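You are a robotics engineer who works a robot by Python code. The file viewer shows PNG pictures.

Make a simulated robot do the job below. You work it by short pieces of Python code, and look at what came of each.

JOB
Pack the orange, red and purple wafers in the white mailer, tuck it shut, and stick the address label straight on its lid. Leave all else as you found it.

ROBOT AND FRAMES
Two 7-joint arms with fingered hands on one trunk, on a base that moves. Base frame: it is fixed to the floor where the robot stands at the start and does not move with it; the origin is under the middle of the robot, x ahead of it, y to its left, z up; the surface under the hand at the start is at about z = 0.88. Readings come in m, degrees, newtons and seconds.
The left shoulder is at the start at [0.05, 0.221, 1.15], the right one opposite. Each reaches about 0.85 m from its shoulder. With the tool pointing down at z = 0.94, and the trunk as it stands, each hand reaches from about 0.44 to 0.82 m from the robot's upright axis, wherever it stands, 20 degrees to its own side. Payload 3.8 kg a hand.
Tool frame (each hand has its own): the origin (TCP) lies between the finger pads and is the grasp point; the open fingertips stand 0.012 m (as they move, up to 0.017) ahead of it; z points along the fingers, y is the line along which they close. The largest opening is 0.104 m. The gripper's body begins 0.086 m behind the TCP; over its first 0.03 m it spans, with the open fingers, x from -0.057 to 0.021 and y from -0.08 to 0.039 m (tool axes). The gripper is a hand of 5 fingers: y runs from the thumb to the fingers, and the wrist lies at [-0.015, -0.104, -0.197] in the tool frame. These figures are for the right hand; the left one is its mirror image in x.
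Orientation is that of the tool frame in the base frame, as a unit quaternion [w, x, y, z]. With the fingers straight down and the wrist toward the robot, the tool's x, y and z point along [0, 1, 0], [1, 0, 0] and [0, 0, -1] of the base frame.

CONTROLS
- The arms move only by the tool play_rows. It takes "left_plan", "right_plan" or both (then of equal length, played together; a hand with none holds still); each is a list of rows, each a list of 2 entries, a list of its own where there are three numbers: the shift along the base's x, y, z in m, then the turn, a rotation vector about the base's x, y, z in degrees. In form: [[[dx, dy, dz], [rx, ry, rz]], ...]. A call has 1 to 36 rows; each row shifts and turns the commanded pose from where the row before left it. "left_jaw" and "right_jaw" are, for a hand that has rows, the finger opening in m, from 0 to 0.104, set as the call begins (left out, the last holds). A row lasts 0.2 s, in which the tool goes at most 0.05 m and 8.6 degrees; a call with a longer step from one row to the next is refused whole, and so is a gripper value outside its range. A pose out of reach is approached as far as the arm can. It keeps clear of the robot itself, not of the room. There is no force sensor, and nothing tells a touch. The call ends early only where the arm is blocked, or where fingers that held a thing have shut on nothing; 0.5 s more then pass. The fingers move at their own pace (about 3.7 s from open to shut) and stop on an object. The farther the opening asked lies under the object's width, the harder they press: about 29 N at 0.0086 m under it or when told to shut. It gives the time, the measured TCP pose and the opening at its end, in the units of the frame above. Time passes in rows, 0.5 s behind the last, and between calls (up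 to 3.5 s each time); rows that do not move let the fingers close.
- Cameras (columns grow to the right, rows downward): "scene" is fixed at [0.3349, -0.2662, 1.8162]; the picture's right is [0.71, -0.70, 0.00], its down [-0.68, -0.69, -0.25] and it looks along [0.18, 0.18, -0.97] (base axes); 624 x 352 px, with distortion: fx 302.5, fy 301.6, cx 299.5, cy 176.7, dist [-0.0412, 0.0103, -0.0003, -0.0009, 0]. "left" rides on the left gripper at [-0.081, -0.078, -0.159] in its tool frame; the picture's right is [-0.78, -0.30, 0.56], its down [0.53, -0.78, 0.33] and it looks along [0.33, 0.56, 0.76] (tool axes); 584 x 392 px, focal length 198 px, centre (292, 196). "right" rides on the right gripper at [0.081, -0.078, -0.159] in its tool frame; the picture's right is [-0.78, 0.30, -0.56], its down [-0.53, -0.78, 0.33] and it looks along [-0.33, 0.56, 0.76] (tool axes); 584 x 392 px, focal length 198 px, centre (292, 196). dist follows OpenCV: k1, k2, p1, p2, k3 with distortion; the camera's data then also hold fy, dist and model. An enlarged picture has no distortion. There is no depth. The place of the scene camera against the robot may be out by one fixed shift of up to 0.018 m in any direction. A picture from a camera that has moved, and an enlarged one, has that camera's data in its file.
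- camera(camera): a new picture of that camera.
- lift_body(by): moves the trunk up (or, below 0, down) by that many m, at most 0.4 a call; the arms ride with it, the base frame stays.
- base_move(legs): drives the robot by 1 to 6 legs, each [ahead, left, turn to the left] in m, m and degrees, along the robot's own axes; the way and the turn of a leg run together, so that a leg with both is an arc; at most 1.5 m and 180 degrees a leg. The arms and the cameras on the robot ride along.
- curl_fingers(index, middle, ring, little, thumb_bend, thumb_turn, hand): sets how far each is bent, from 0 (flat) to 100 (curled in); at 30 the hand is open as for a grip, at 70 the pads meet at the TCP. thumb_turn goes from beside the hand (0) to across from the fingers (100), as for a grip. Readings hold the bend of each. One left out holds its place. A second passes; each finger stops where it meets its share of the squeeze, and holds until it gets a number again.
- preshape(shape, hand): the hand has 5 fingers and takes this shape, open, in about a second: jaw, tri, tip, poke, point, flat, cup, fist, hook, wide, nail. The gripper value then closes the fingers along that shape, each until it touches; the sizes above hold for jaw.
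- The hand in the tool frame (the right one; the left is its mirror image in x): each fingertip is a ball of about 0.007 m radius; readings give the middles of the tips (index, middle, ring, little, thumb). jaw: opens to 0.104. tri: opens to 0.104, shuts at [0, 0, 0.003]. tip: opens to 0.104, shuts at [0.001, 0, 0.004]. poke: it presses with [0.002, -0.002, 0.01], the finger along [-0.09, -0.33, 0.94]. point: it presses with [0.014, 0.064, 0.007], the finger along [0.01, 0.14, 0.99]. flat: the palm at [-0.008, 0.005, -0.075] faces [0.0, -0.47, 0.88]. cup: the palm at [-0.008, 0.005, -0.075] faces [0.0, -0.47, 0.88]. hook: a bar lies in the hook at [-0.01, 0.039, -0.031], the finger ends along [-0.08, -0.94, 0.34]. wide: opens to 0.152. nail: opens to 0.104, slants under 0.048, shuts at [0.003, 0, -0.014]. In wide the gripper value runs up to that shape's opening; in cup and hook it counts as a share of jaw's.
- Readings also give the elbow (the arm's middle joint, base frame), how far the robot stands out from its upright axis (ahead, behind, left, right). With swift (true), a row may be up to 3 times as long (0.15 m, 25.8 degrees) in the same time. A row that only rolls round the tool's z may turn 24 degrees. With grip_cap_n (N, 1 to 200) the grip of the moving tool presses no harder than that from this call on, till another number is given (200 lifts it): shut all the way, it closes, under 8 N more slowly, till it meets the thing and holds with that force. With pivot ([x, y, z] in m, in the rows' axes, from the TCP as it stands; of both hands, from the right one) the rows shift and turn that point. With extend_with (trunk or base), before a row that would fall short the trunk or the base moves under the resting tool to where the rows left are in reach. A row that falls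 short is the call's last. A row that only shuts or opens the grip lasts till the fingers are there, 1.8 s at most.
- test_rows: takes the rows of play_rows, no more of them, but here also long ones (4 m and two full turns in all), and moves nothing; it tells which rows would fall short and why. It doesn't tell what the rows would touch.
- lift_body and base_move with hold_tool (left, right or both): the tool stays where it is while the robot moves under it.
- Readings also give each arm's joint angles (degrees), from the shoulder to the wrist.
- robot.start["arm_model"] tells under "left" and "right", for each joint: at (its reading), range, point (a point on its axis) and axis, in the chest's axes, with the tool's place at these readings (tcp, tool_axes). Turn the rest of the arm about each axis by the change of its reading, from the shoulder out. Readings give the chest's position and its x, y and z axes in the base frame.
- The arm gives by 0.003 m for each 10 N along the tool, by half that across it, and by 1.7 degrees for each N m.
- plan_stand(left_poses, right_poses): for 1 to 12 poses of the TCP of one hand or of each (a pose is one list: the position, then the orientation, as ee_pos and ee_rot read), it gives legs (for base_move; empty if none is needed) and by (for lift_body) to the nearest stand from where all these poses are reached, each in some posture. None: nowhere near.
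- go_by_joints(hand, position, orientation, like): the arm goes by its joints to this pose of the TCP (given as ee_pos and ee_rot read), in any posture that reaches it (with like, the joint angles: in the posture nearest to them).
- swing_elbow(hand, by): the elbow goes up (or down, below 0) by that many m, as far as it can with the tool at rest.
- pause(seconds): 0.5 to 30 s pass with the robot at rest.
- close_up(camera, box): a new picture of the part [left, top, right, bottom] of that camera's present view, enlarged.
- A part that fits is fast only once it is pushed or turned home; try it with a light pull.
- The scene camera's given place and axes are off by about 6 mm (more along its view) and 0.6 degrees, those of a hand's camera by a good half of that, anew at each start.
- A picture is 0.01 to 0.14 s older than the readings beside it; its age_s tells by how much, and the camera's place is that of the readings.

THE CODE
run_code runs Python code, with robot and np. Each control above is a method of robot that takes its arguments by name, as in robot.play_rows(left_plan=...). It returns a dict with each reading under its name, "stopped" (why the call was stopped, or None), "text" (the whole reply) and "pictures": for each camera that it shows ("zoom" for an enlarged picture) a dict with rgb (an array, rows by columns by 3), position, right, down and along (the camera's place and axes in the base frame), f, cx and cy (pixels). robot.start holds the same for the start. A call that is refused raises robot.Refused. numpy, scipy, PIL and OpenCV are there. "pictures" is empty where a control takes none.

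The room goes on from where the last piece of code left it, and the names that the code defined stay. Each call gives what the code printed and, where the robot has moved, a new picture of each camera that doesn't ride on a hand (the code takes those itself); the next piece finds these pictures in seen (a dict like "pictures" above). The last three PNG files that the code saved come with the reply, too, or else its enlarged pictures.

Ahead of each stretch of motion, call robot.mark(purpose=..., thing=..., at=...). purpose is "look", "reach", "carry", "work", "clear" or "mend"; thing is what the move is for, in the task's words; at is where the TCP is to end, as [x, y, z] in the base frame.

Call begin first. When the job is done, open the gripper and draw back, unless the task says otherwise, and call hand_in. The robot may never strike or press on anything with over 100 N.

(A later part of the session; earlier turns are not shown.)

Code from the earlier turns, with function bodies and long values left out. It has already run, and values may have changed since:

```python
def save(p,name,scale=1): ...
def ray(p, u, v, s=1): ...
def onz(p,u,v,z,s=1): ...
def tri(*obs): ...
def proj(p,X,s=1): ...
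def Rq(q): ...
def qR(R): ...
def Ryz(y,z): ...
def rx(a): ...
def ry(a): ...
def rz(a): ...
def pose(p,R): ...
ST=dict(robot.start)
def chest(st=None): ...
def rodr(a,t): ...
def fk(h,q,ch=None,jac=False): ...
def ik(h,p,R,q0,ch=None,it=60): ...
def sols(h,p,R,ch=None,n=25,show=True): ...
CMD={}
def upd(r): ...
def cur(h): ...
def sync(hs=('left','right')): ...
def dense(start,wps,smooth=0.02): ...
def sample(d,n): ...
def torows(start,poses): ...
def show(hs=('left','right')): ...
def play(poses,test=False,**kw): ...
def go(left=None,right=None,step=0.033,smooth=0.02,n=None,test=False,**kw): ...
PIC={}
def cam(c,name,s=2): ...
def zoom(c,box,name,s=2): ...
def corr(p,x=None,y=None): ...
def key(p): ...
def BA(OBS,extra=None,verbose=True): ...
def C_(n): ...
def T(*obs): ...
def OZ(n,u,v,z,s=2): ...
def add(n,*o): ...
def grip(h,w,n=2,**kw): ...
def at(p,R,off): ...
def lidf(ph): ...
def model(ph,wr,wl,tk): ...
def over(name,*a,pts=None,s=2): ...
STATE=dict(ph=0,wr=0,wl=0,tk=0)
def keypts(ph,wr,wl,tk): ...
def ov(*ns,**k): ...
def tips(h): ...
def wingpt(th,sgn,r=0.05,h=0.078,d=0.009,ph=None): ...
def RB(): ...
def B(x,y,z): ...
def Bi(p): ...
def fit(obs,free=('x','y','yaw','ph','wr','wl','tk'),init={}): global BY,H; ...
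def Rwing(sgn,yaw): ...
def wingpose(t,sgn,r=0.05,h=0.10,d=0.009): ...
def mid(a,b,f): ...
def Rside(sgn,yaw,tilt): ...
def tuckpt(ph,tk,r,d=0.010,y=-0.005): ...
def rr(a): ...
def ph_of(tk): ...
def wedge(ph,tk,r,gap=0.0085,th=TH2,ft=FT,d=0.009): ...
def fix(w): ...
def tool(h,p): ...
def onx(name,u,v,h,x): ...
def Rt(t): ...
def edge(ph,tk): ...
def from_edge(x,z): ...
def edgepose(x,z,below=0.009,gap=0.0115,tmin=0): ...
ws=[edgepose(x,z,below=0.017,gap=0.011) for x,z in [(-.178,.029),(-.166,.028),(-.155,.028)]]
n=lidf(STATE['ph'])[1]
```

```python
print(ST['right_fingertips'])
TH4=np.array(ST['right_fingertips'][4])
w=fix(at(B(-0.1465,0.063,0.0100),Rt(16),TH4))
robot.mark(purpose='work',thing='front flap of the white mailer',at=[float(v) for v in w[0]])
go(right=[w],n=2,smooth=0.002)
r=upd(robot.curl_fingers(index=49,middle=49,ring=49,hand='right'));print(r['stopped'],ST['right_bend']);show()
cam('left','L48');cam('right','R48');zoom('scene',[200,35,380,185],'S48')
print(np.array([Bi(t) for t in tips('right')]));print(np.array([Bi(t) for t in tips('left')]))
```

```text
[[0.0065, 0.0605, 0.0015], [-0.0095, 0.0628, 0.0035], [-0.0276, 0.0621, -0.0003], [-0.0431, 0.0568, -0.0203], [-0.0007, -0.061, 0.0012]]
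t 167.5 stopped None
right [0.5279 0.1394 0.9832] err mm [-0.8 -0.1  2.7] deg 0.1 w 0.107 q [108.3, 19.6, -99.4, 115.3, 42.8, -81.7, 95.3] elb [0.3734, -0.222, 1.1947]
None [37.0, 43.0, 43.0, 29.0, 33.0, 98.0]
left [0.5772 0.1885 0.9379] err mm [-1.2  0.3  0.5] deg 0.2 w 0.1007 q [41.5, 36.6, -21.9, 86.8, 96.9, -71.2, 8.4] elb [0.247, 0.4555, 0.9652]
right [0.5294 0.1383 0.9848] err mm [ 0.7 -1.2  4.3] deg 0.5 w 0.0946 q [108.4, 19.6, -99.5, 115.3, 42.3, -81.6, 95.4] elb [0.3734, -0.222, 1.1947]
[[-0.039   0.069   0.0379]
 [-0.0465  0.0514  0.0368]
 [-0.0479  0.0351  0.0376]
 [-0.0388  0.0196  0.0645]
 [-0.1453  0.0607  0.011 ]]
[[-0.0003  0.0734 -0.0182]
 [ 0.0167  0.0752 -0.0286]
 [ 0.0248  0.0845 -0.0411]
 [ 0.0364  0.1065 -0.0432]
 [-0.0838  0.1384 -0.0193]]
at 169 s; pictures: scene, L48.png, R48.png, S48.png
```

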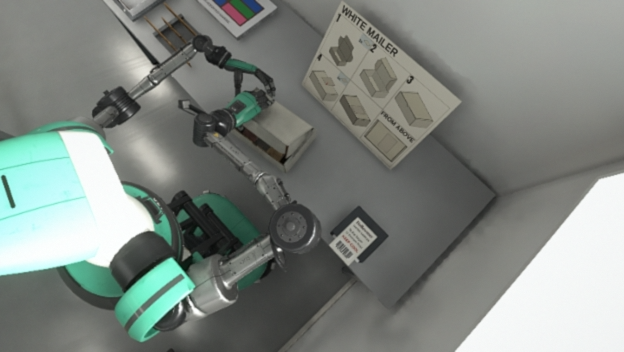

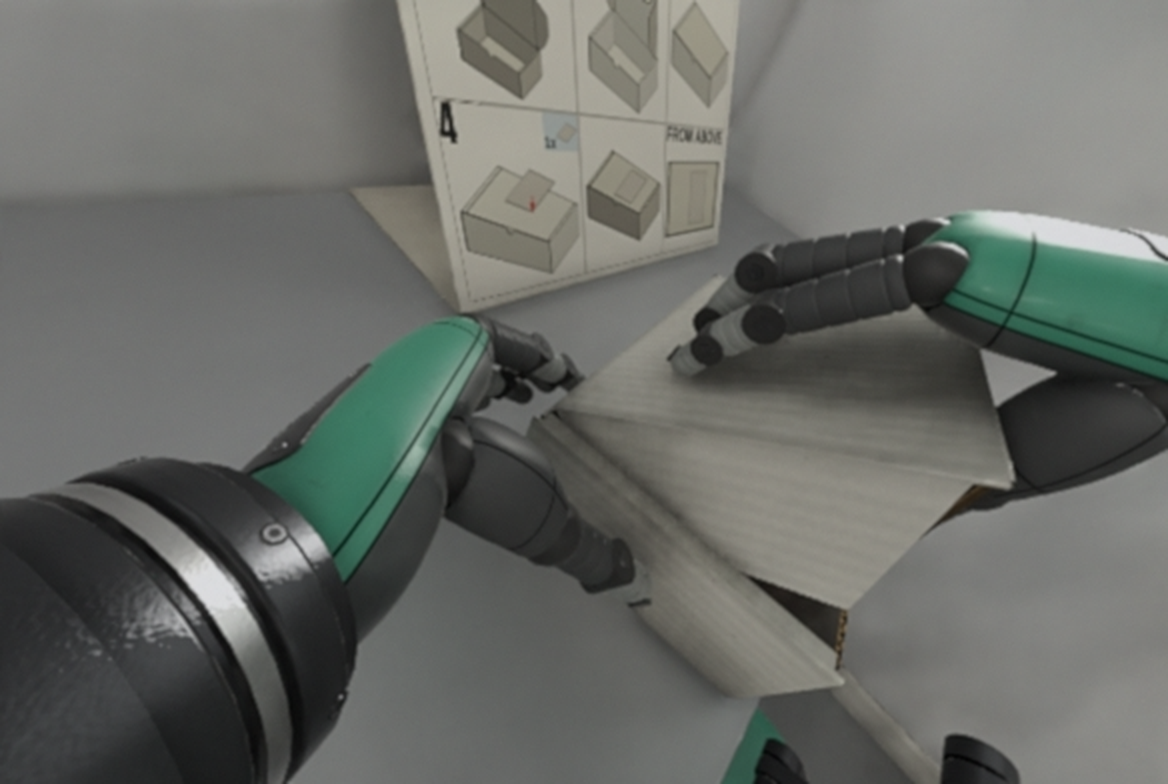

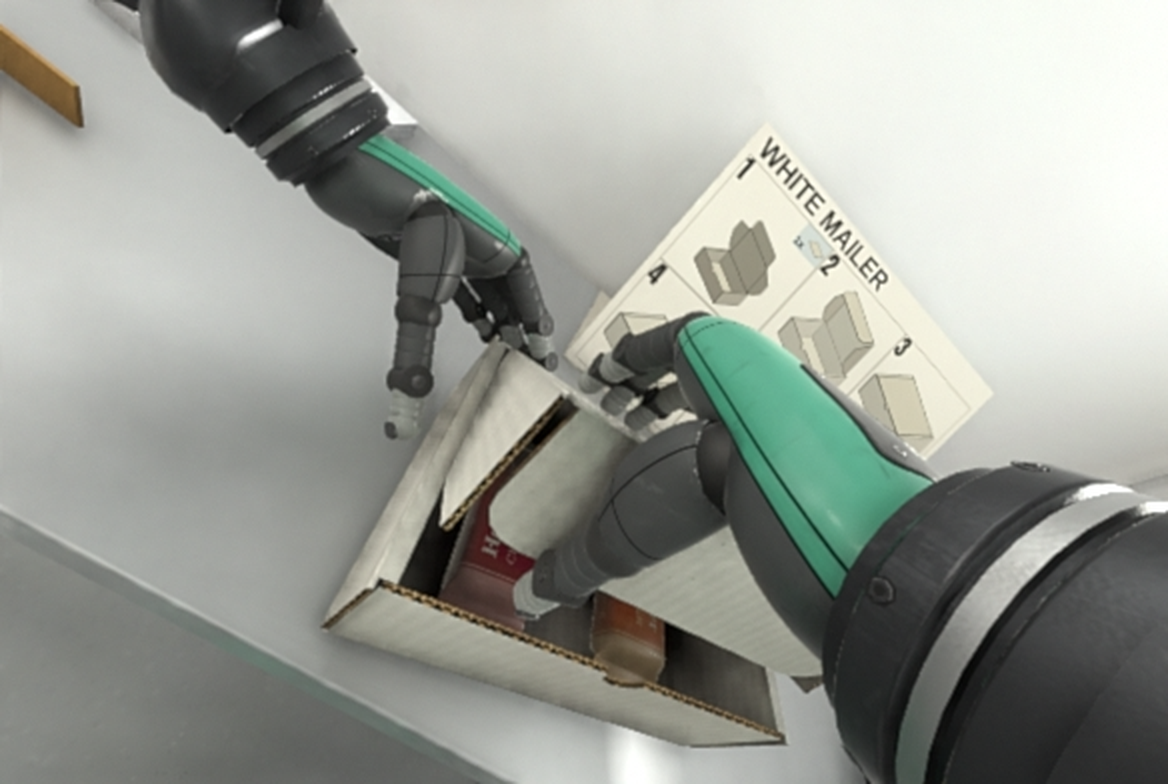

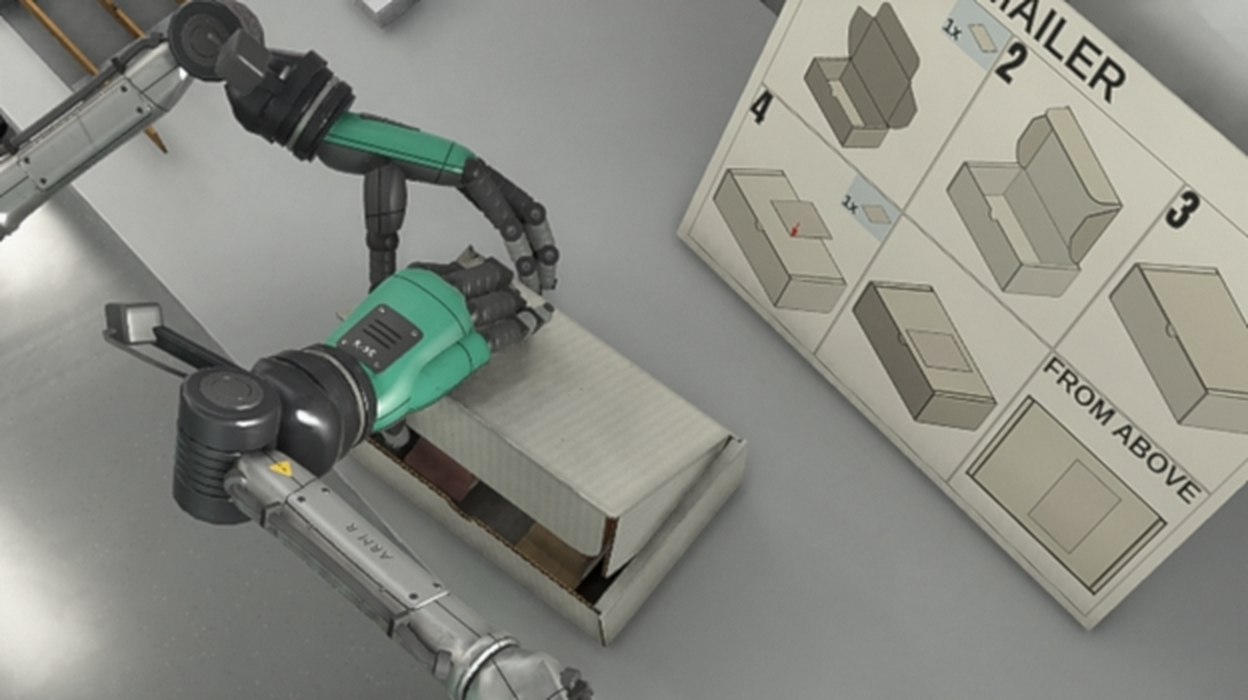

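```python
fit([('FLt','R48',379,583),('FLb','R48',322,627),('BLt','R48',497,339),('FRt','R48',785,743),('FRb','R48',688,746),('FLt','L48',843,685),('FLb','L48',733,698),('BLt','L48',531,420),('lidL','L48',1011,486),('lidL','R48',566,396),('BRt','S48',747,441),('FRb','S48',605,645),('FRt','S48',600,615),('BLt','S48',471,246),('lidR','S48',611,517),
 ('tL-tR','R48',528,556),('tL-tR','R48',790,676),('tL-tR','R48',640,608),('tL-tR','S48',578,554),('tL-tR','S48',425,437)],free=('x','y','yaw','ph','tk'),init=dict(ph=55,tk=114))
print(edge(STATE['ph'],STATE['tk']))
print(np.array([Bi(t) for t in tips('right')]));print(np.array([Bi(t) for t in tips('left')]))
n=lidf(STATE['ph'])[1];print([round(Bi(t)@n,4) for t in tips('right')]);print(ST['right_fingertips'])
from scipy.spatial.transform import Rotation as Rot
def toolplane(pn,pts,x0=0,h='right'):
    st=PIC[pn]['st'];p=np.array(st[h+'_ee_pos']);q=st[h+'_ee_rot'];R=Rot.from_quat([q[1],q[2],q[3],q[0]]);out=[]
    for u,v in pts:
        o,d=ray(C_(pn),u,v,2);o=R.inv().apply(o-p);d=R.inv().apply(d);out.append((o+d*(x0-o[0])/d[0])[1:])
    return np.array(out)
print([k for k in ST.keys()])
print(toolplane('L46',[(927,600),(975,580),(1000,570),(1020,562),(1060,548),(1090,540),(1130,520),(1167,495)]))
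print(toolplane('L46',[(935,625),(990,625),(1020,637),(1045,625),(1100,615),(1167,612)]))
print(toolplane('L47',[(990,440),(1020,410),(1070,385),(1020,367),(970,345)]))
print(toolplane('L47',[(930,555),(970,527),(1010,520),(1060,503),(1130,470)]))
print(toolplane('L48',[(997,408),(1020,388),(1056,374),(985,346),(930,318),(850,325),(790,335),(750,350),(700,372),(680,373),(668,357)],0.006))
ov('L48','R48')
```

```text
{'x': 619.4, 'y': 89.5, 'z': 956.0, 'roll': 0.0, 'pitch': 0.0, 'yaw': 8.3, 'ph': 53.0, 'wr': 88.0, 'wl': 88.0, 'tk': 114.8} [2.9 0.9 0.8 0.5 1.9 1.7 3.2 0.7 2.1 2.1 0.8 1.6 1.4 0.7 2.2 0.3 1.8 0.5 2.3 0.6]
[-0.1338  0.      0.0258]
[[-0.0332  0.0674  0.0379]
 [-0.0409  0.0499  0.0368]
 [-0.0425  0.0336  0.0376]
 [-0.0335  0.018   0.0645]
 [-0.1396  0.0601  0.011 ]]
[[ 0.0055  0.0715 -0.0182]
 [ 0.0225  0.0732 -0.0286]
 [ 0.0307  0.0824 -0.0411]
 [ 0.0425  0.1042 -0.0432]
 [-0.0774  0.1372 -0.0193]]
[np.float64(0.0102), np.float64(0.0048), np.float64(0.0044), np.float64(0.0313), np.float64(-0.0753)]
[[0.0064, 0.0493, 0.0051], [-0.0112, 0.0417, 0.004], [-0.0275, 0.0405, 0.0029], [-0.0431, 0.0568, -0.0203], [-0.0015, -0.0603, 0.0008]]
['stopped', 'text', 'time', 'left_ee_pos', 'left_ee_rot', 'left_width', 'left_shape', 'left_bend', 'left_fingertips', 'left_joint angles', 'left_elbow', 'right_ee_pos', 'right_ee_rot', 'right_width', 'right_shape', 'right_bend', 'right_fingertips', 'right_joint angles', 'right_elbow', 'trunk travel left (down, up)', 'robot x, y, heading', 'stands out', 'chest position', 'chest axes', 'pictures', 'arm_model', "left joints allow a turn about the tool's z of", "right joints allow a turn about the tool's z of"]
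[[-0.0559  0.0014]
 [-0.047  -0.0193]
 [-0.0431 -0.0285]
 [-0.0403 -0.0354]
 [-0.0359 -0.0473]
 [-0.0339 -0.055 ]
 [-0.0283 -0.0655]
 [-0.0217 -0.075 ]]
[[-0.0691  0.0056]
 [-0.0685 -0.0131]
 [-0.0739 -0.0194]
 [-0.068  -0.029 ]
 [-0.0634 -0.0444]
 [-0.0621 -0.0588]]
[[-0.0275 -0.0623]
 [-0.0207 -0.0734]
 [-0.018  -0.0858]
 [-0.0077 -0.0802]
 [ 0.0047 -0.0748]]
[[-0.068  -0.0211]
 [-0.0583 -0.0397]
 [-0.0581 -0.0513]
 [-0.0549 -0.0654]
 [-0.0483 -0.0833]]
[[-0.0204 -0.0718]
 [-0.0165 -0.079 ]
 [-0.0159 -0.0868]
 [-0.0004 -0.0789]
 [ 0.0145 -0.0732]
 [ 0.0245 -0.0554]
 [ 0.032  -0.0383]
 [ 0.035  -0.0227]
 [ 0.0384  0.0016]
 [ 0.043   0.0102]
 [ 0.0522  0.0097]]
at 169 s; pictures: L48.png, R48.png
```

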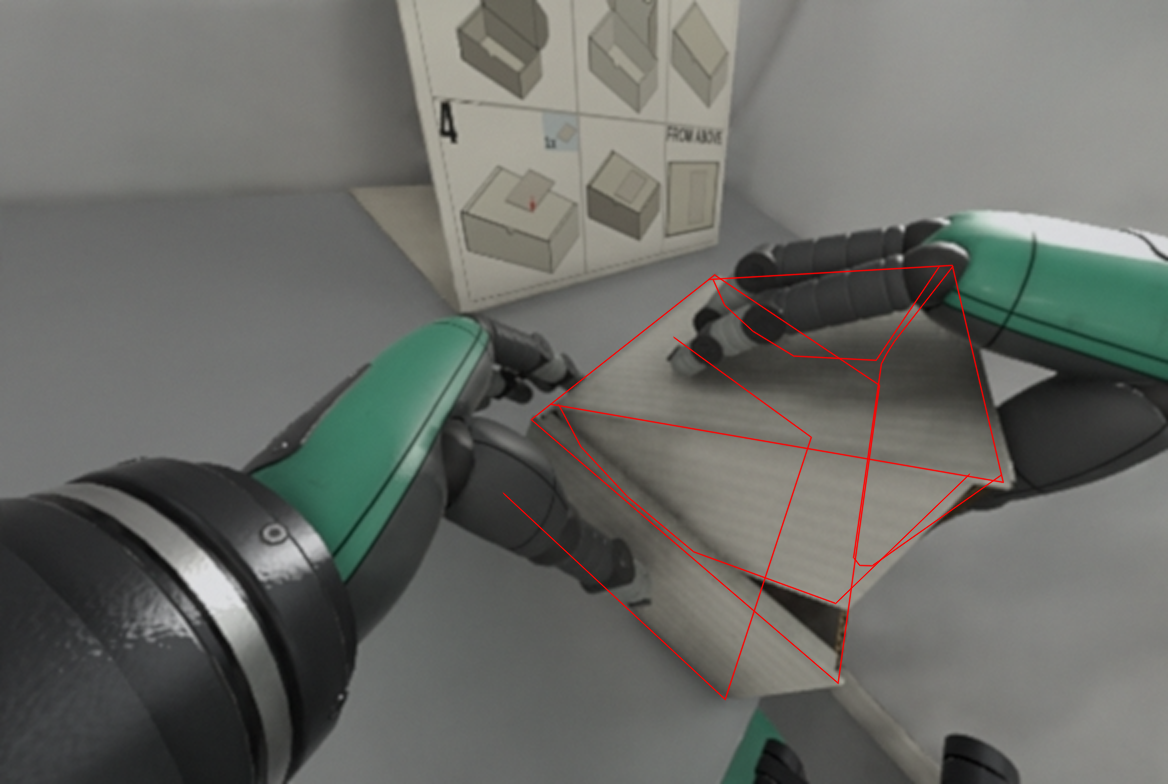

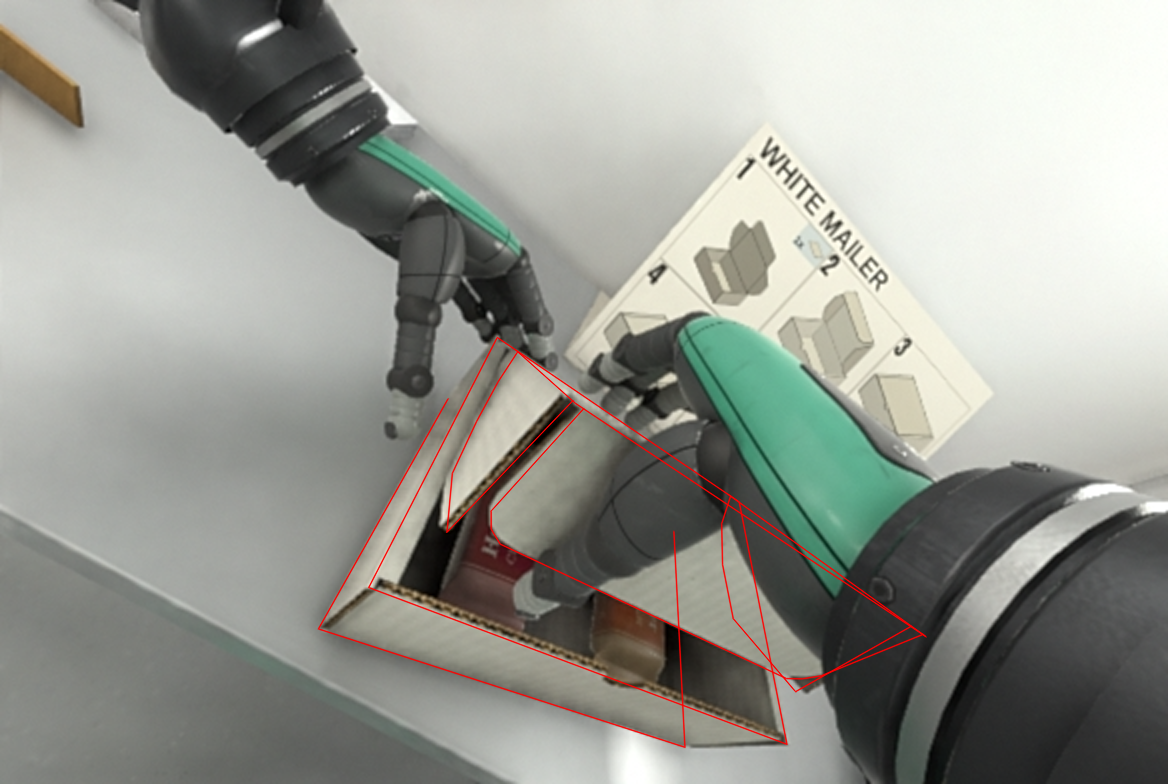

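```python
TH5=np.array([-0.001,-0.044,0.003])
w=fix(at(B(-0.1455,0.061,0.0098),Rt(18),TH5))
print(w[0],CMD['right'][0])
robot.mark(purpose='work',thing='front flap of the white mailer',at=[float(v) for v in w[0]])
r=upd(robot.curl_fingers(index=28,middle=29,ring=29,hand='right'));print(r['stopped'],ST['right_bend'])
go(right=[w],n=4,smooth=0.002)
r=upd(robot.curl_fingers(thumb_bend=42,hand='right'));print(r['stopped'],ST['right_bend'],ST['right_fingertips']);show()
cam('left','L49');cam('right','R49');zoom('scene',[200,35,380,185],'S49')
print(np.array([Bi(t) for t in tips('right')]));print(np.array([Bi(t) for t in tips('left')]))
```

```text
[0.5069 0.1357 0.9787] [0.5287 0.1395 0.9805]
None [30.0, 29.0, 30.0, 29.0, 34.0, 97.0]
t 171.4 stopped None
right [0.5069 0.136  0.9822] err mm [-0.   0.3  3.5] deg 0.2 w 0.1049 q [109.1, 20.3, -100.5, 120.6, 40.5, -84.1, 99.2] elb [0.3701, -0.2223, 1.1984]
None [29.0, 29.0, 28.0, 29.0, 37.0, 97.0] [[0.0061, 0.061, 0.0024], [-0.0115, 0.0611, 0.0035], [-0.0283, 0.0605, 0.0018], [-0.0431, 0.0568, -0.0203], [0.0008, -0.0553, 0.0029]]
left [0.5773 0.1883 0.9378] err mm [-1.1  0.1  0.4] deg 0.1 w 0.1 q [41.6, 36.6, -22.0, 86.8, 96.9, -71.2, 8.5] elb [0.247, 0.4555, 0.9652]
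right [0.5068 0.1358 0.982 ] err mm [-0.1  0.1  3.3] deg 0.2 w 0.1013 q [109.0, 20.3, -100.6, 120.6, 40.4, -84.1, 99.2] elb [0.3701, -0.2223, 1.1984]
[[-0.0459  0.0681  0.0424]
 [-0.0455  0.0505  0.0414]
 [-0.0466  0.0337  0.0429]
 [-0.0569  0.0189  0.0628]
 [-0.1564  0.063   0.0063]]
[[ 0.0117  0.0694 -0.0169]
 [ 0.0226  0.0729 -0.0287]
 [ 0.0307  0.0822 -0.0413]
 [ 0.0425  0.104  -0.0433]
 [-0.0773  0.137  -0.0193]]
at 173 s; pictures: scene, L49.png, R49.png, S49.png
```

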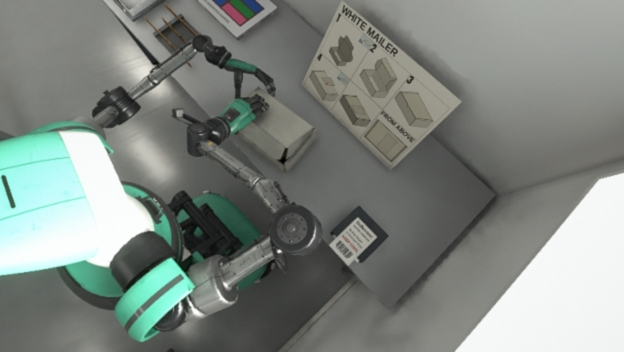

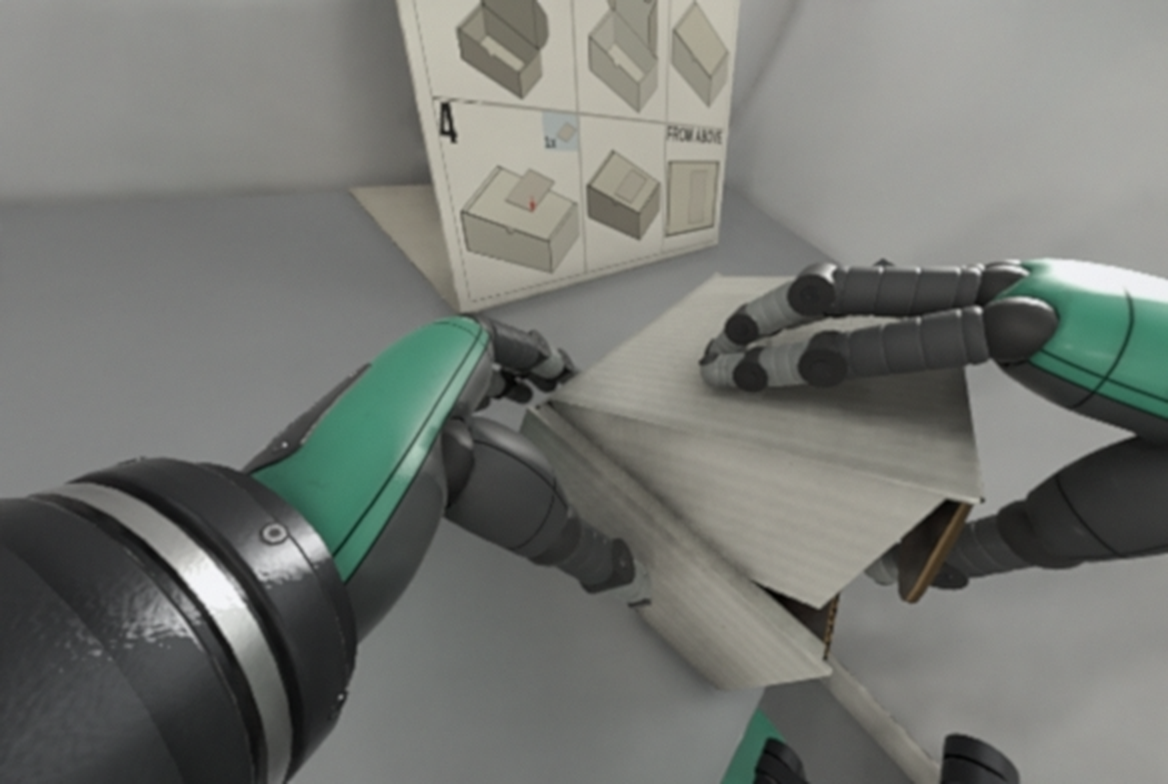

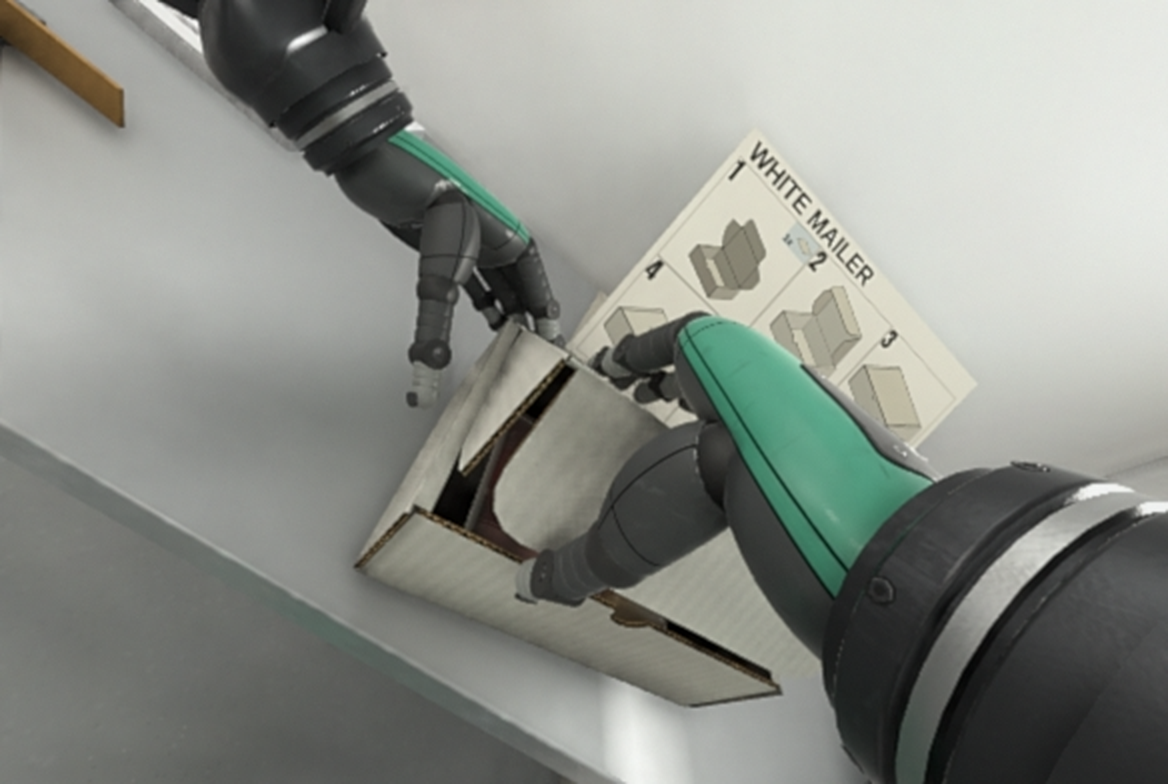

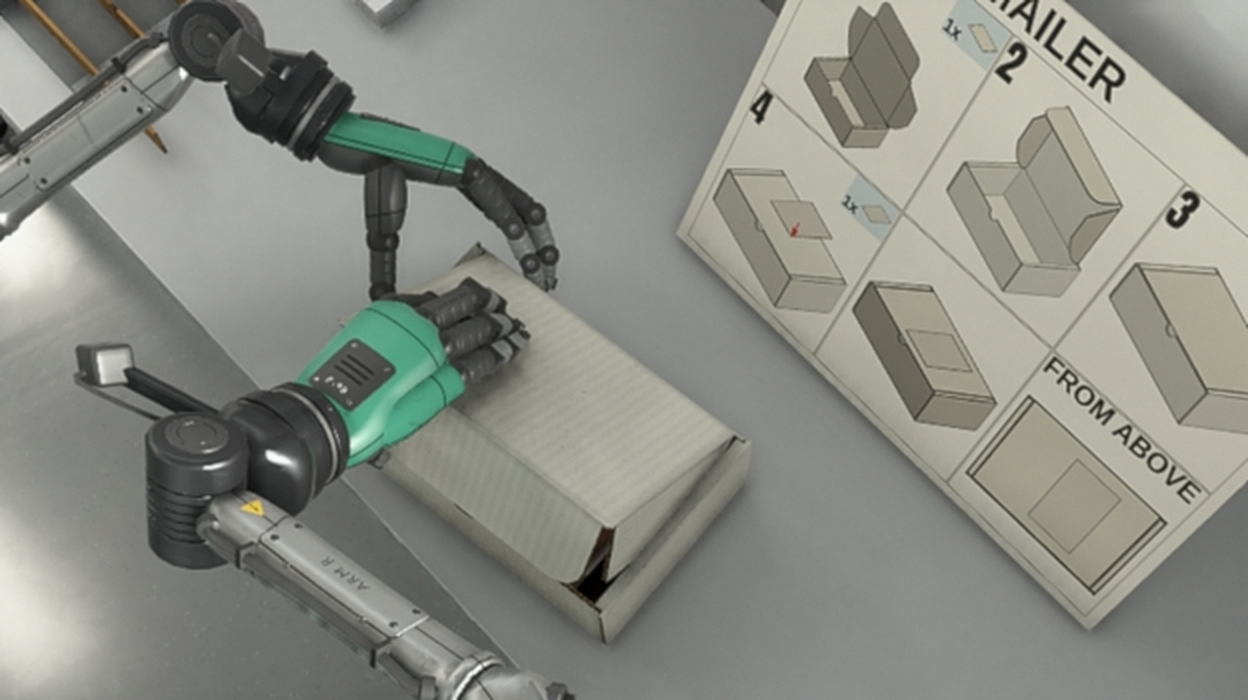

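```python
fit([('FLt','R49',413,506),('FLb','R49',355,567),('BLt','R49',512,318),('FRt','R49',781,694),('FRb','R49',692,706),('FLt','L49',830,673),('FLb','L49',724,689),('BLt','L49',526,410),('lidL','L49',978,500),('lidL','R49',566,360),('BRt','S49',750,442),('FRb','S49',607,643),('FRt','S49',603,613),('BLt','S49',478,243),('lidR','S49',609,527),
 ('tL-tR','L49',908,602),('tL-tR','R49',535,552),('tL-tR','R49',785,679),('tL-tR','R49',640,604),('tL-tR','S49',555,579),('tL-tR','S49',420,481)],free=('x','y','yaw','ph','tk'),init=dict(ph=57,tk=95))
print(edge(STATE['ph'],STATE['tk']))
print(np.array([Bi(t) for t in tips('right')]));print(np.array([Bi(t) for t in tips('left')]))
n=lidf(STATE['ph'])[1];print([round(Bi(t)@n,4) for t in tips('right')]);print(ST['right_fingertips'])
zoom('left',[380,230,520,350],'Lz49');zoom('right',[220,240,340,330],'Rz49')
ov('L49')
```

```text
{'x': 623.2, 'y': 88.2, 'z': 956.0, 'roll': 0.0, 'pitch': 0.0, 'yaw': 7.4, 'ph': 56.7, 'wr': 88.0, 'wl': 88.0, 'tk': 91.1} [2.8 0.9 1.2 0.3 3.6 1.8 3.7 0.4 1.8 2.5 0.5 0.9 0.7 1.  2.  0.2 0.4 0.4 0.8 0.4 2.9]
[-0.1606  0.      0.0264]
[[-0.0506  0.0692  0.0424]
 [-0.0499  0.0516  0.0414]
 [-0.0508  0.0348  0.0429]
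 [-0.0609  0.0199  0.0628]
 [-0.161   0.0624  0.0063]]
[[ 0.007   0.0714 -0.0169]
 [ 0.0178  0.0751 -0.0287]
 [ 0.0258  0.0845 -0.0413]
 [ 0.0373  0.1065 -0.0433]
 [-0.0831  0.1377 -0.0193]]
[np.float64(0.0077), np.float64(0.0072), np.float64(0.008), np.float64(0.0191), np.float64(-0.0831)]
[[0.0061, 0.061, 0.0024], [-0.0115, 0.0611, 0.0035], [-0.0283, 0.0605, 0.0018], [-0.0431, 0.0568, -0.0203], [0.0008, -0.0553, 0.0029]]
at 173 s; pictures: Lz49.png, Rz49.png, L49.png
```

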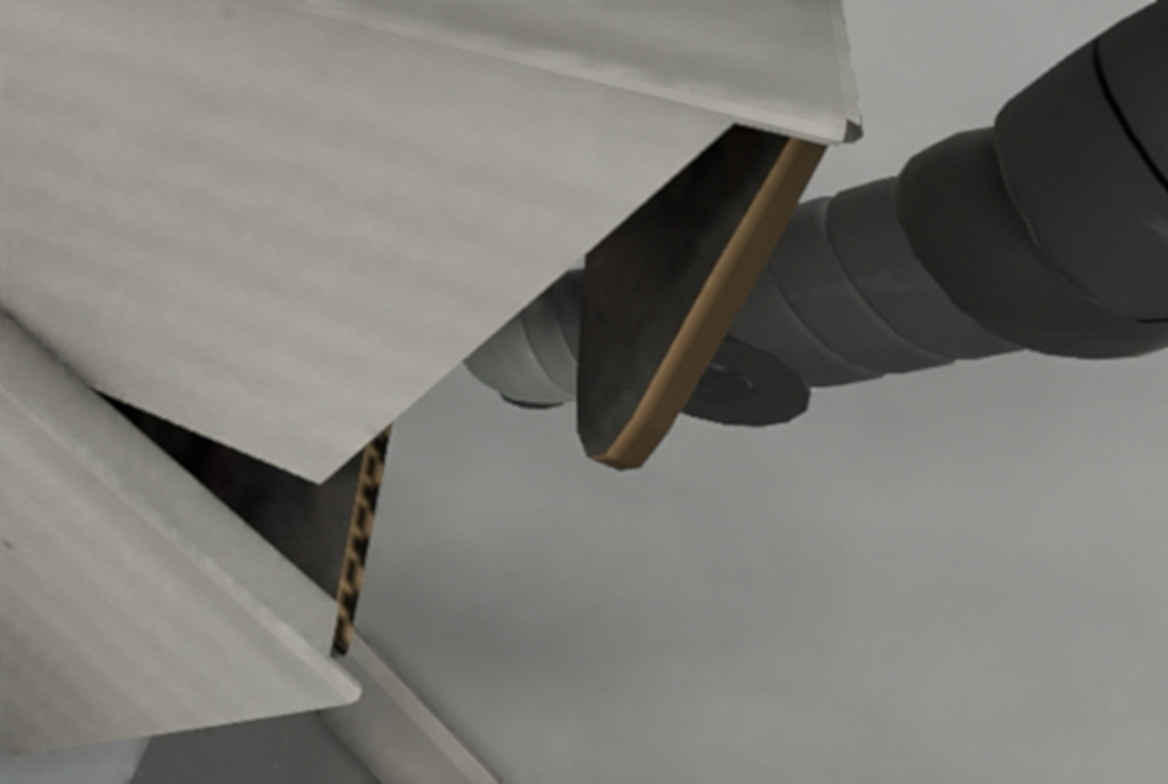

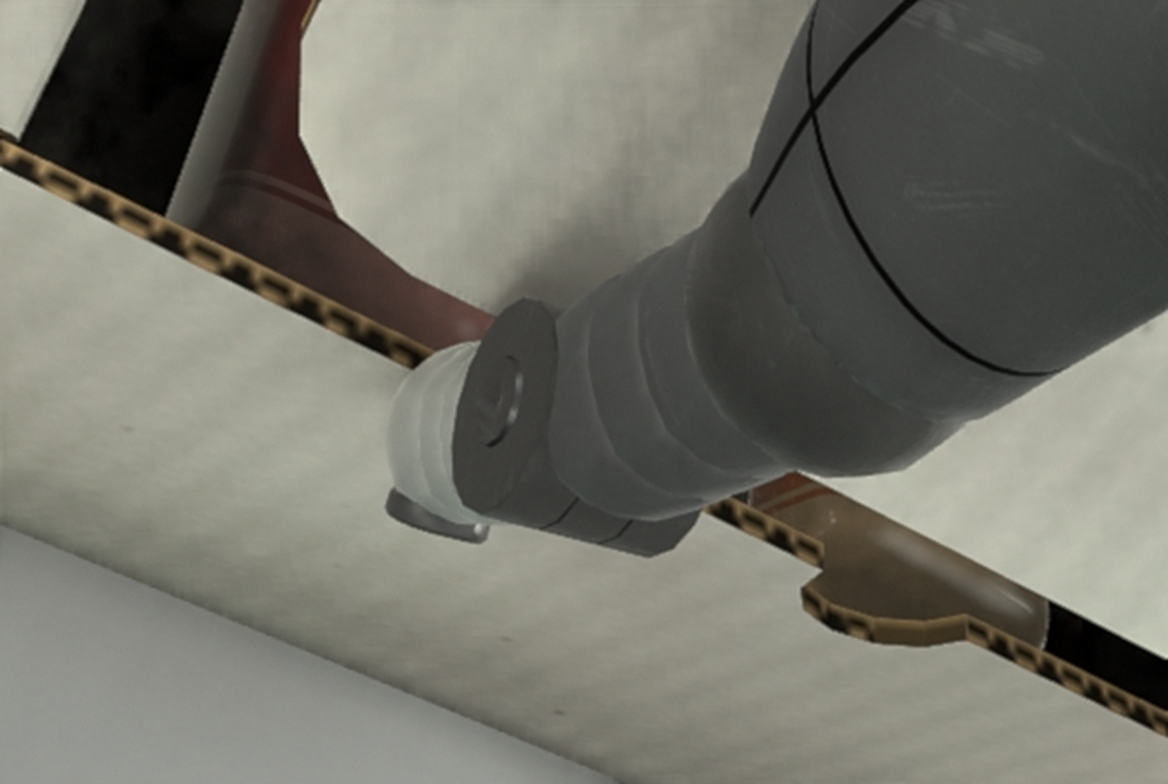

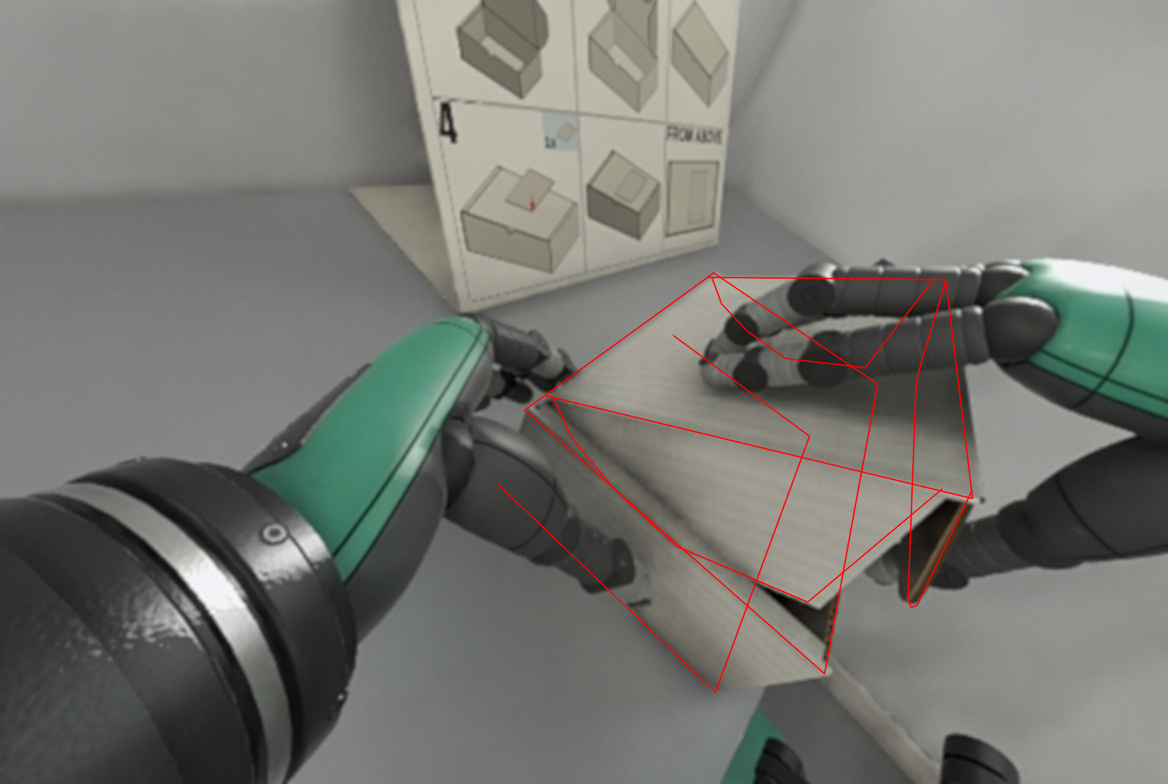

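```python
robot.mark(purpose='work',thing='front flap of the white mailer',at=[float(v) for v in cur('right')[0]])
r=upd(robot.curl_fingers(thumb_bend=27,hand='right'));print(r['stopped'],ST['right_bend'],ST['right_fingertips'])
r=upd(robot.curl_fingers(index=48,middle=48,ring=48,hand='right'));print(r['stopped'],ST['right_bend'],ST['right_fingertips']);show()
cam('left','L50');cam('right','R50');zoom('scene',[200,35,380,185],'S50')
print(np.array([Bi(t) for t in tips('right')]));print(np.array([Bi(t) for t in tips('left')]))
```

```text
None [29.0, 29.0, 28.0, 29.0, 18.0, 98.0] [[0.0066, 0.0597, 0.0028], [-0.0115, 0.0611, 0.0035], [-0.0283, 0.0605, 0.0018], [-0.0431, 0.0568, -0.0203], [-0.0033, -0.0697, -0.0027]]
None [33.0, 35.0, 35.0, 29.0, 12.0, 98.0] [[0.0067, 0.0536, 0.0041], [-0.0122, 0.0524, 0.0049], [-0.028, 0.0503, 0.0032], [-0.0431, 0.0568, -0.0203], [-0.004, -0.0727, -0.0053]]
left [0.5772 0.1885 0.9378] err mm [-1.2  0.3  0.4] deg 0.1 w 0.1035 q [41.6, 36.6, -22.0, 86.8, 96.9, -71.2, 8.4] elb [0.247, 0.4555, 0.9652]
right [0.5072 0.1359 0.982 ] err mm [0.3 0.2 3.3] deg 0.1 w 0.1126 q [109.1, 20.3, -100.7, 120.6, 40.2, -84.0, 99.2] elb [0.3693, -0.2265, 1.1979]
[[-0.0568  0.0699  0.0388]
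 [-0.0574  0.051   0.0376]
 [-0.0596  0.0352  0.0386]
 [-0.0605  0.02    0.063 ]
 [-0.1796  0.0572  0.0084]]
[[ 0.012   0.068  -0.015 ]
 [ 0.0177  0.0753 -0.0287]
 [ 0.0257  0.0847 -0.0413]
 [ 0.0372  0.1067 -0.0433]
 [-0.0832  0.1379 -0.0193]]
at 175 s; pictures: scene, L50.png, R50.png, S50.png
```

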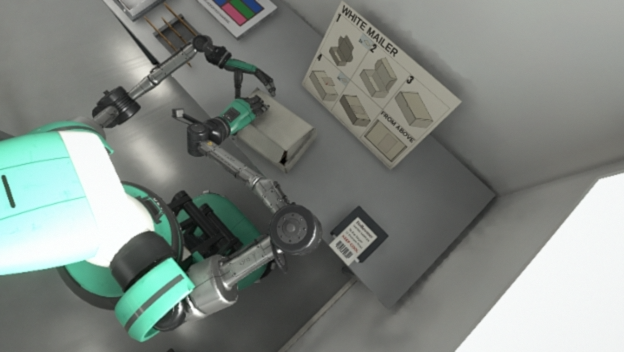

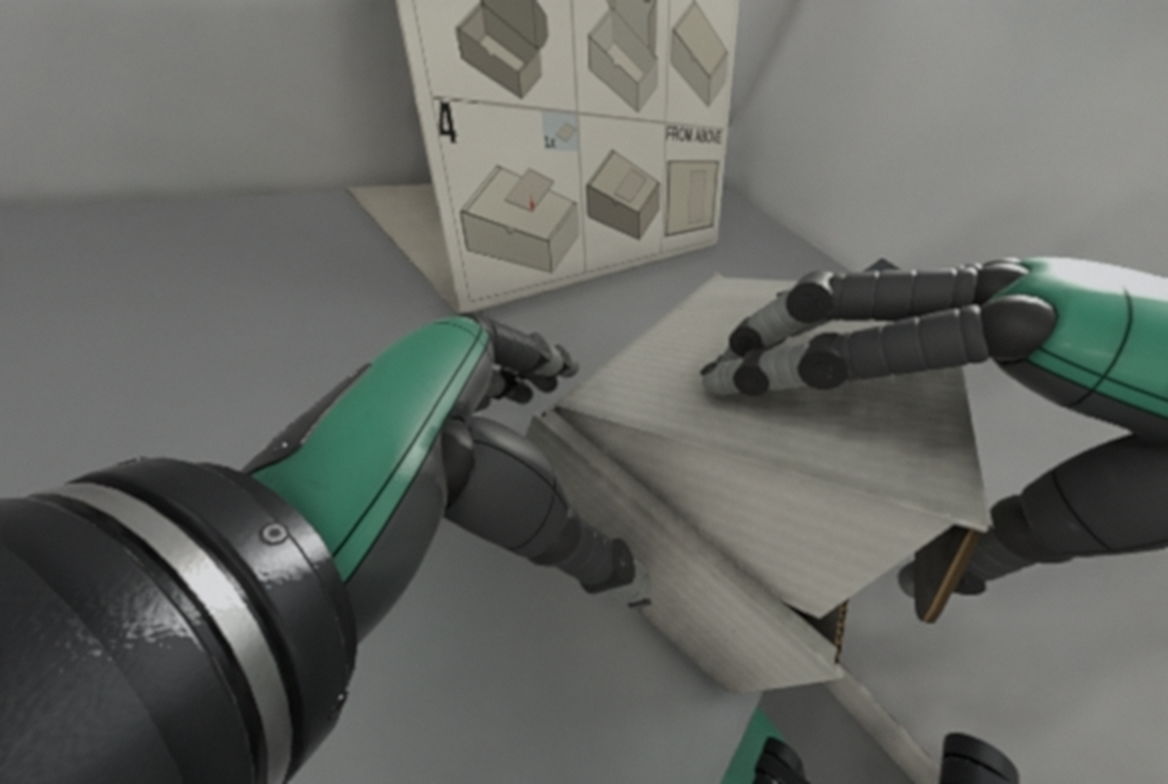

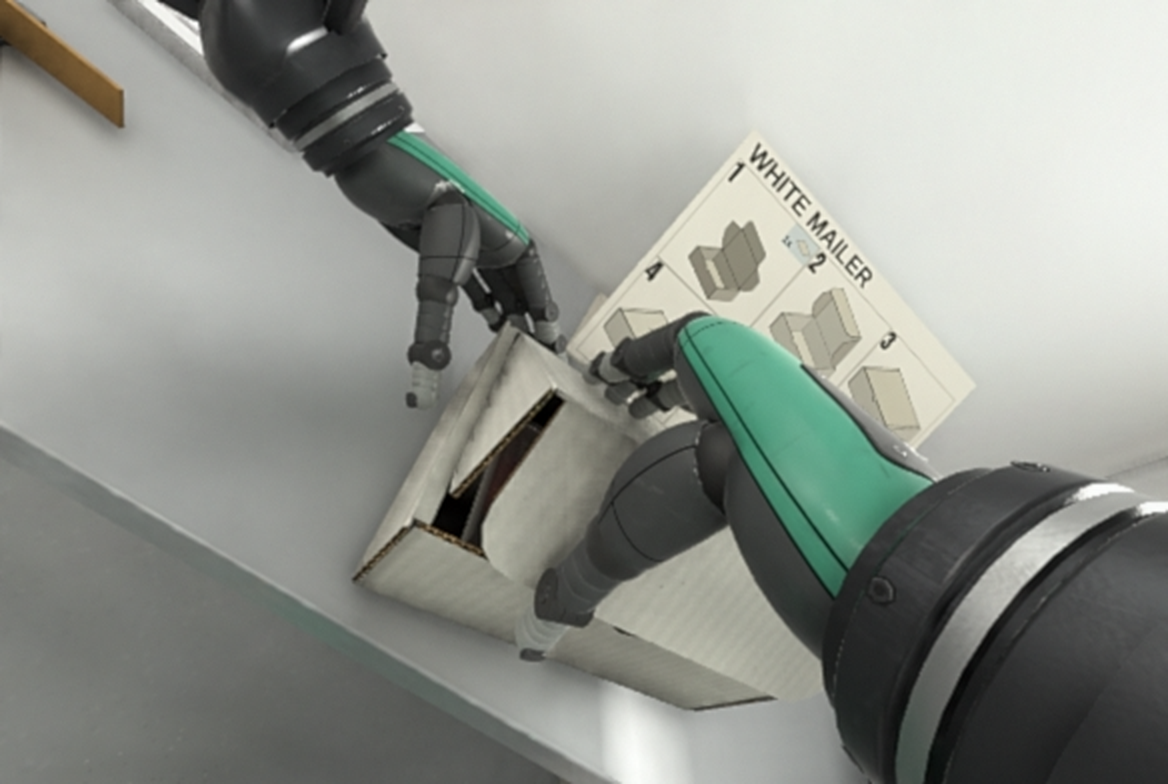

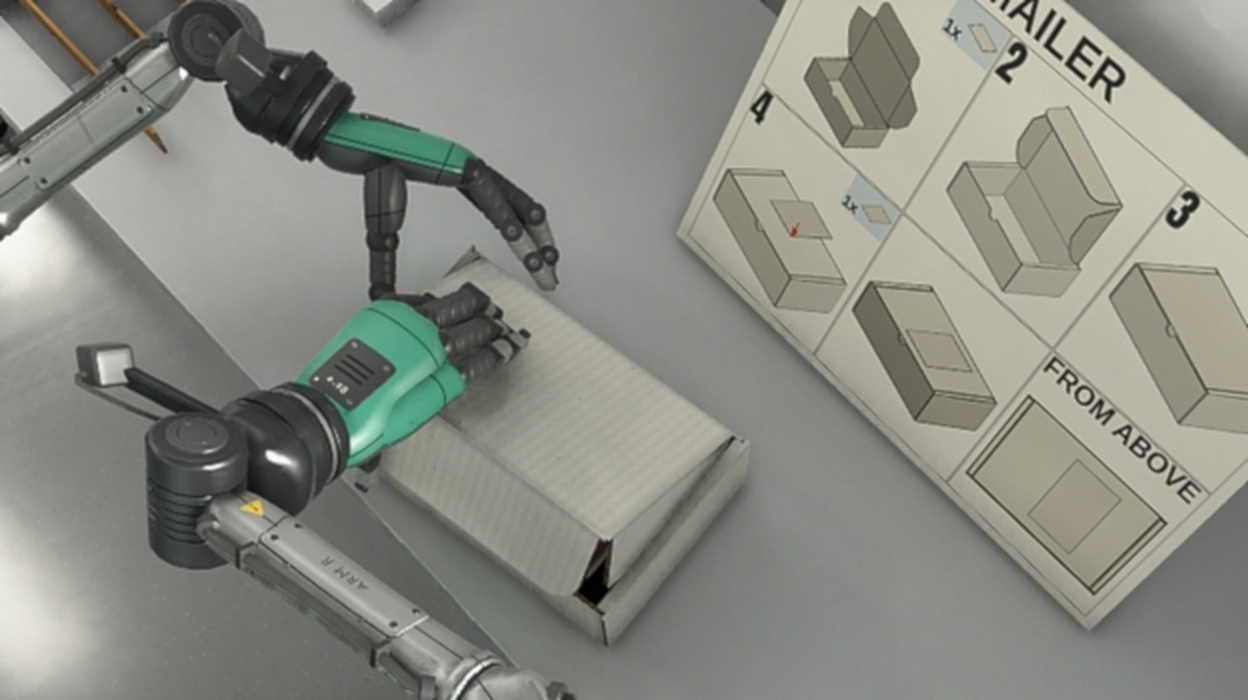

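```python
fit([('FLt','R50',412,519),('FLb','R50',351,579),('BLt','R50',509,321),('FRb','R50',694,710),('FLt','L50',842,678),('FLb','L50',734,692),('BLt','L50',532,418),('lidL','L50',985,528),('lidL','R50',554,387),('BRt','S50',749,442),('FRb','S50',608,646),('FRt','S50',604,616),('BLt','S50',472,247),('lidR','S50',607,539),
 ('tL-tR','L50',926,622),('tL-tR','R50',520,584),('tL-tR','R50',783,699),('tL-tR','R50',640,638),('tL-tR','S50',550,594),('tL-tR','S50',420,499)],free=('x','y','yaw','ph','tk'),init=dict(ph=60,tk=88))
print(edge(STATE['ph'],STATE['tk']))
print(np.array([Bi(t) for t in tips('right')]));print(np.array([Bi(t) for t in tips('left')]))
n=lidf(STATE['ph'])[1];print([round(Bi(t)@n,4) for t in tips('right')]);print(ST['right_fingertips'])
print(ST['text'])
zoom('left',[410,230,550,350],'Lz50');zoom('right',[220,250,340,340],'Rz50')
ov('L50')
```

```text
{'x': 620.3, 'y': 88.9, 'z': 956.0, 'roll': 0.0, 'pitch': 0.0, 'yaw': 8.4, 'ph': 59.6, 'wr': 88.0, 'wl': 88.0, 'tk': 85.0} [2.7 1.2 1.1 2.7 1.6 4.1 0.4 2.  2.9 0.9 0.6 0.4 0.8 2.3 0.2 0.4 1.3 0.2 0.1 1.2]
[-0.1676  0.      0.022 ]
[[-0.0527  0.0697  0.0388]
 [-0.0536  0.0508  0.0376]
 [-0.0562  0.035   0.0386]
 [-0.0573  0.02    0.063 ]
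 [-0.1757  0.0591  0.0084]]
[[ 0.0161  0.0667 -0.015 ]
 [ 0.0219  0.0739 -0.0287]
 [ 0.03    0.0831 -0.0413]
 [ 0.0419  0.1049 -0.0433]
 [-0.0779  0.1382 -0.0193]]
[np.float64(0.0068), np.float64(0.0053), np.float64(0.0049), np.float64(0.0253), np.float64(-0.0816)]
[[0.0067, 0.0536, 0.0041], [-0.0122, 0.0524, 0.0049], [-0.028, 0.0503, 0.0032], [-0.0431, 0.0568, -0.0203], [-0.004, -0.0727, -0.0053]]
time: 0.0
left_ee_pos: [0.5209, 0.0716, 1.1576]
left_ee_rot: [0.0, 0.707, 0.707, -0.001]
left_width: 0.1037
left_shape: jaw
left_bend: [30.0, 30.0, 30.0, 30.0, 30.0, 97.0]
left_fingertips: [[-0.006, 0.0583, 0.0033], [0.0105, 0.0592, 0.0042], [0.0292, 0.0595, -0.0008], [0.0428, 0.0572, -0.0193], [-0.0008, -0.0593, 0.0017]]
left_joint angles: [90.4, 22.8, -45.4, 101.0, 50.5, -115.2, 52.6]
left_elbow: [0.3282, 0.3146, 1.1336]
right_ee_pos: [0.4552, -0.3844, 1.0848]
right_ee_rot: [0.001, 0.707, 0.707, 0.0]
right_width: 0.1037
right_shape: jaw
right_bend: [30.0, 30.0, 30.0, 30.0, 30.0, 97.0]
right_fingertips: [[0.0052, 0.0576, 0.003], [-0.0101, 0.0591, 0.0033], [-0.0276, 0.0591, 0.0004], [-0.0432, 0.0576, -0.019], [-0.0005, -0.0591, 0.0019]]
right_joint angles: [41.0, 47.9, 13.9, 117.2, 53.5, -113.9, 12.4]
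right_elbow: [0.1764, -0.4429, 1.0044]
trunk travel left (down, up): [-0.228, 0.229]
robot x, y, heading: [-0.0007, -0.0005, -0.2]
stands out: [0.597, 0.316, 0.389, 0.515]
chest position: [0.0091, -0.0007, 1.1545]
chest axes: [[0.9904, 0.0, -0.1381], [0.0, 1.0, 0.0001], [0.1381, -0.0001, 0.9904]]
at 175 s; pictures: Lz50.png, Rz50.png, L50.png
```

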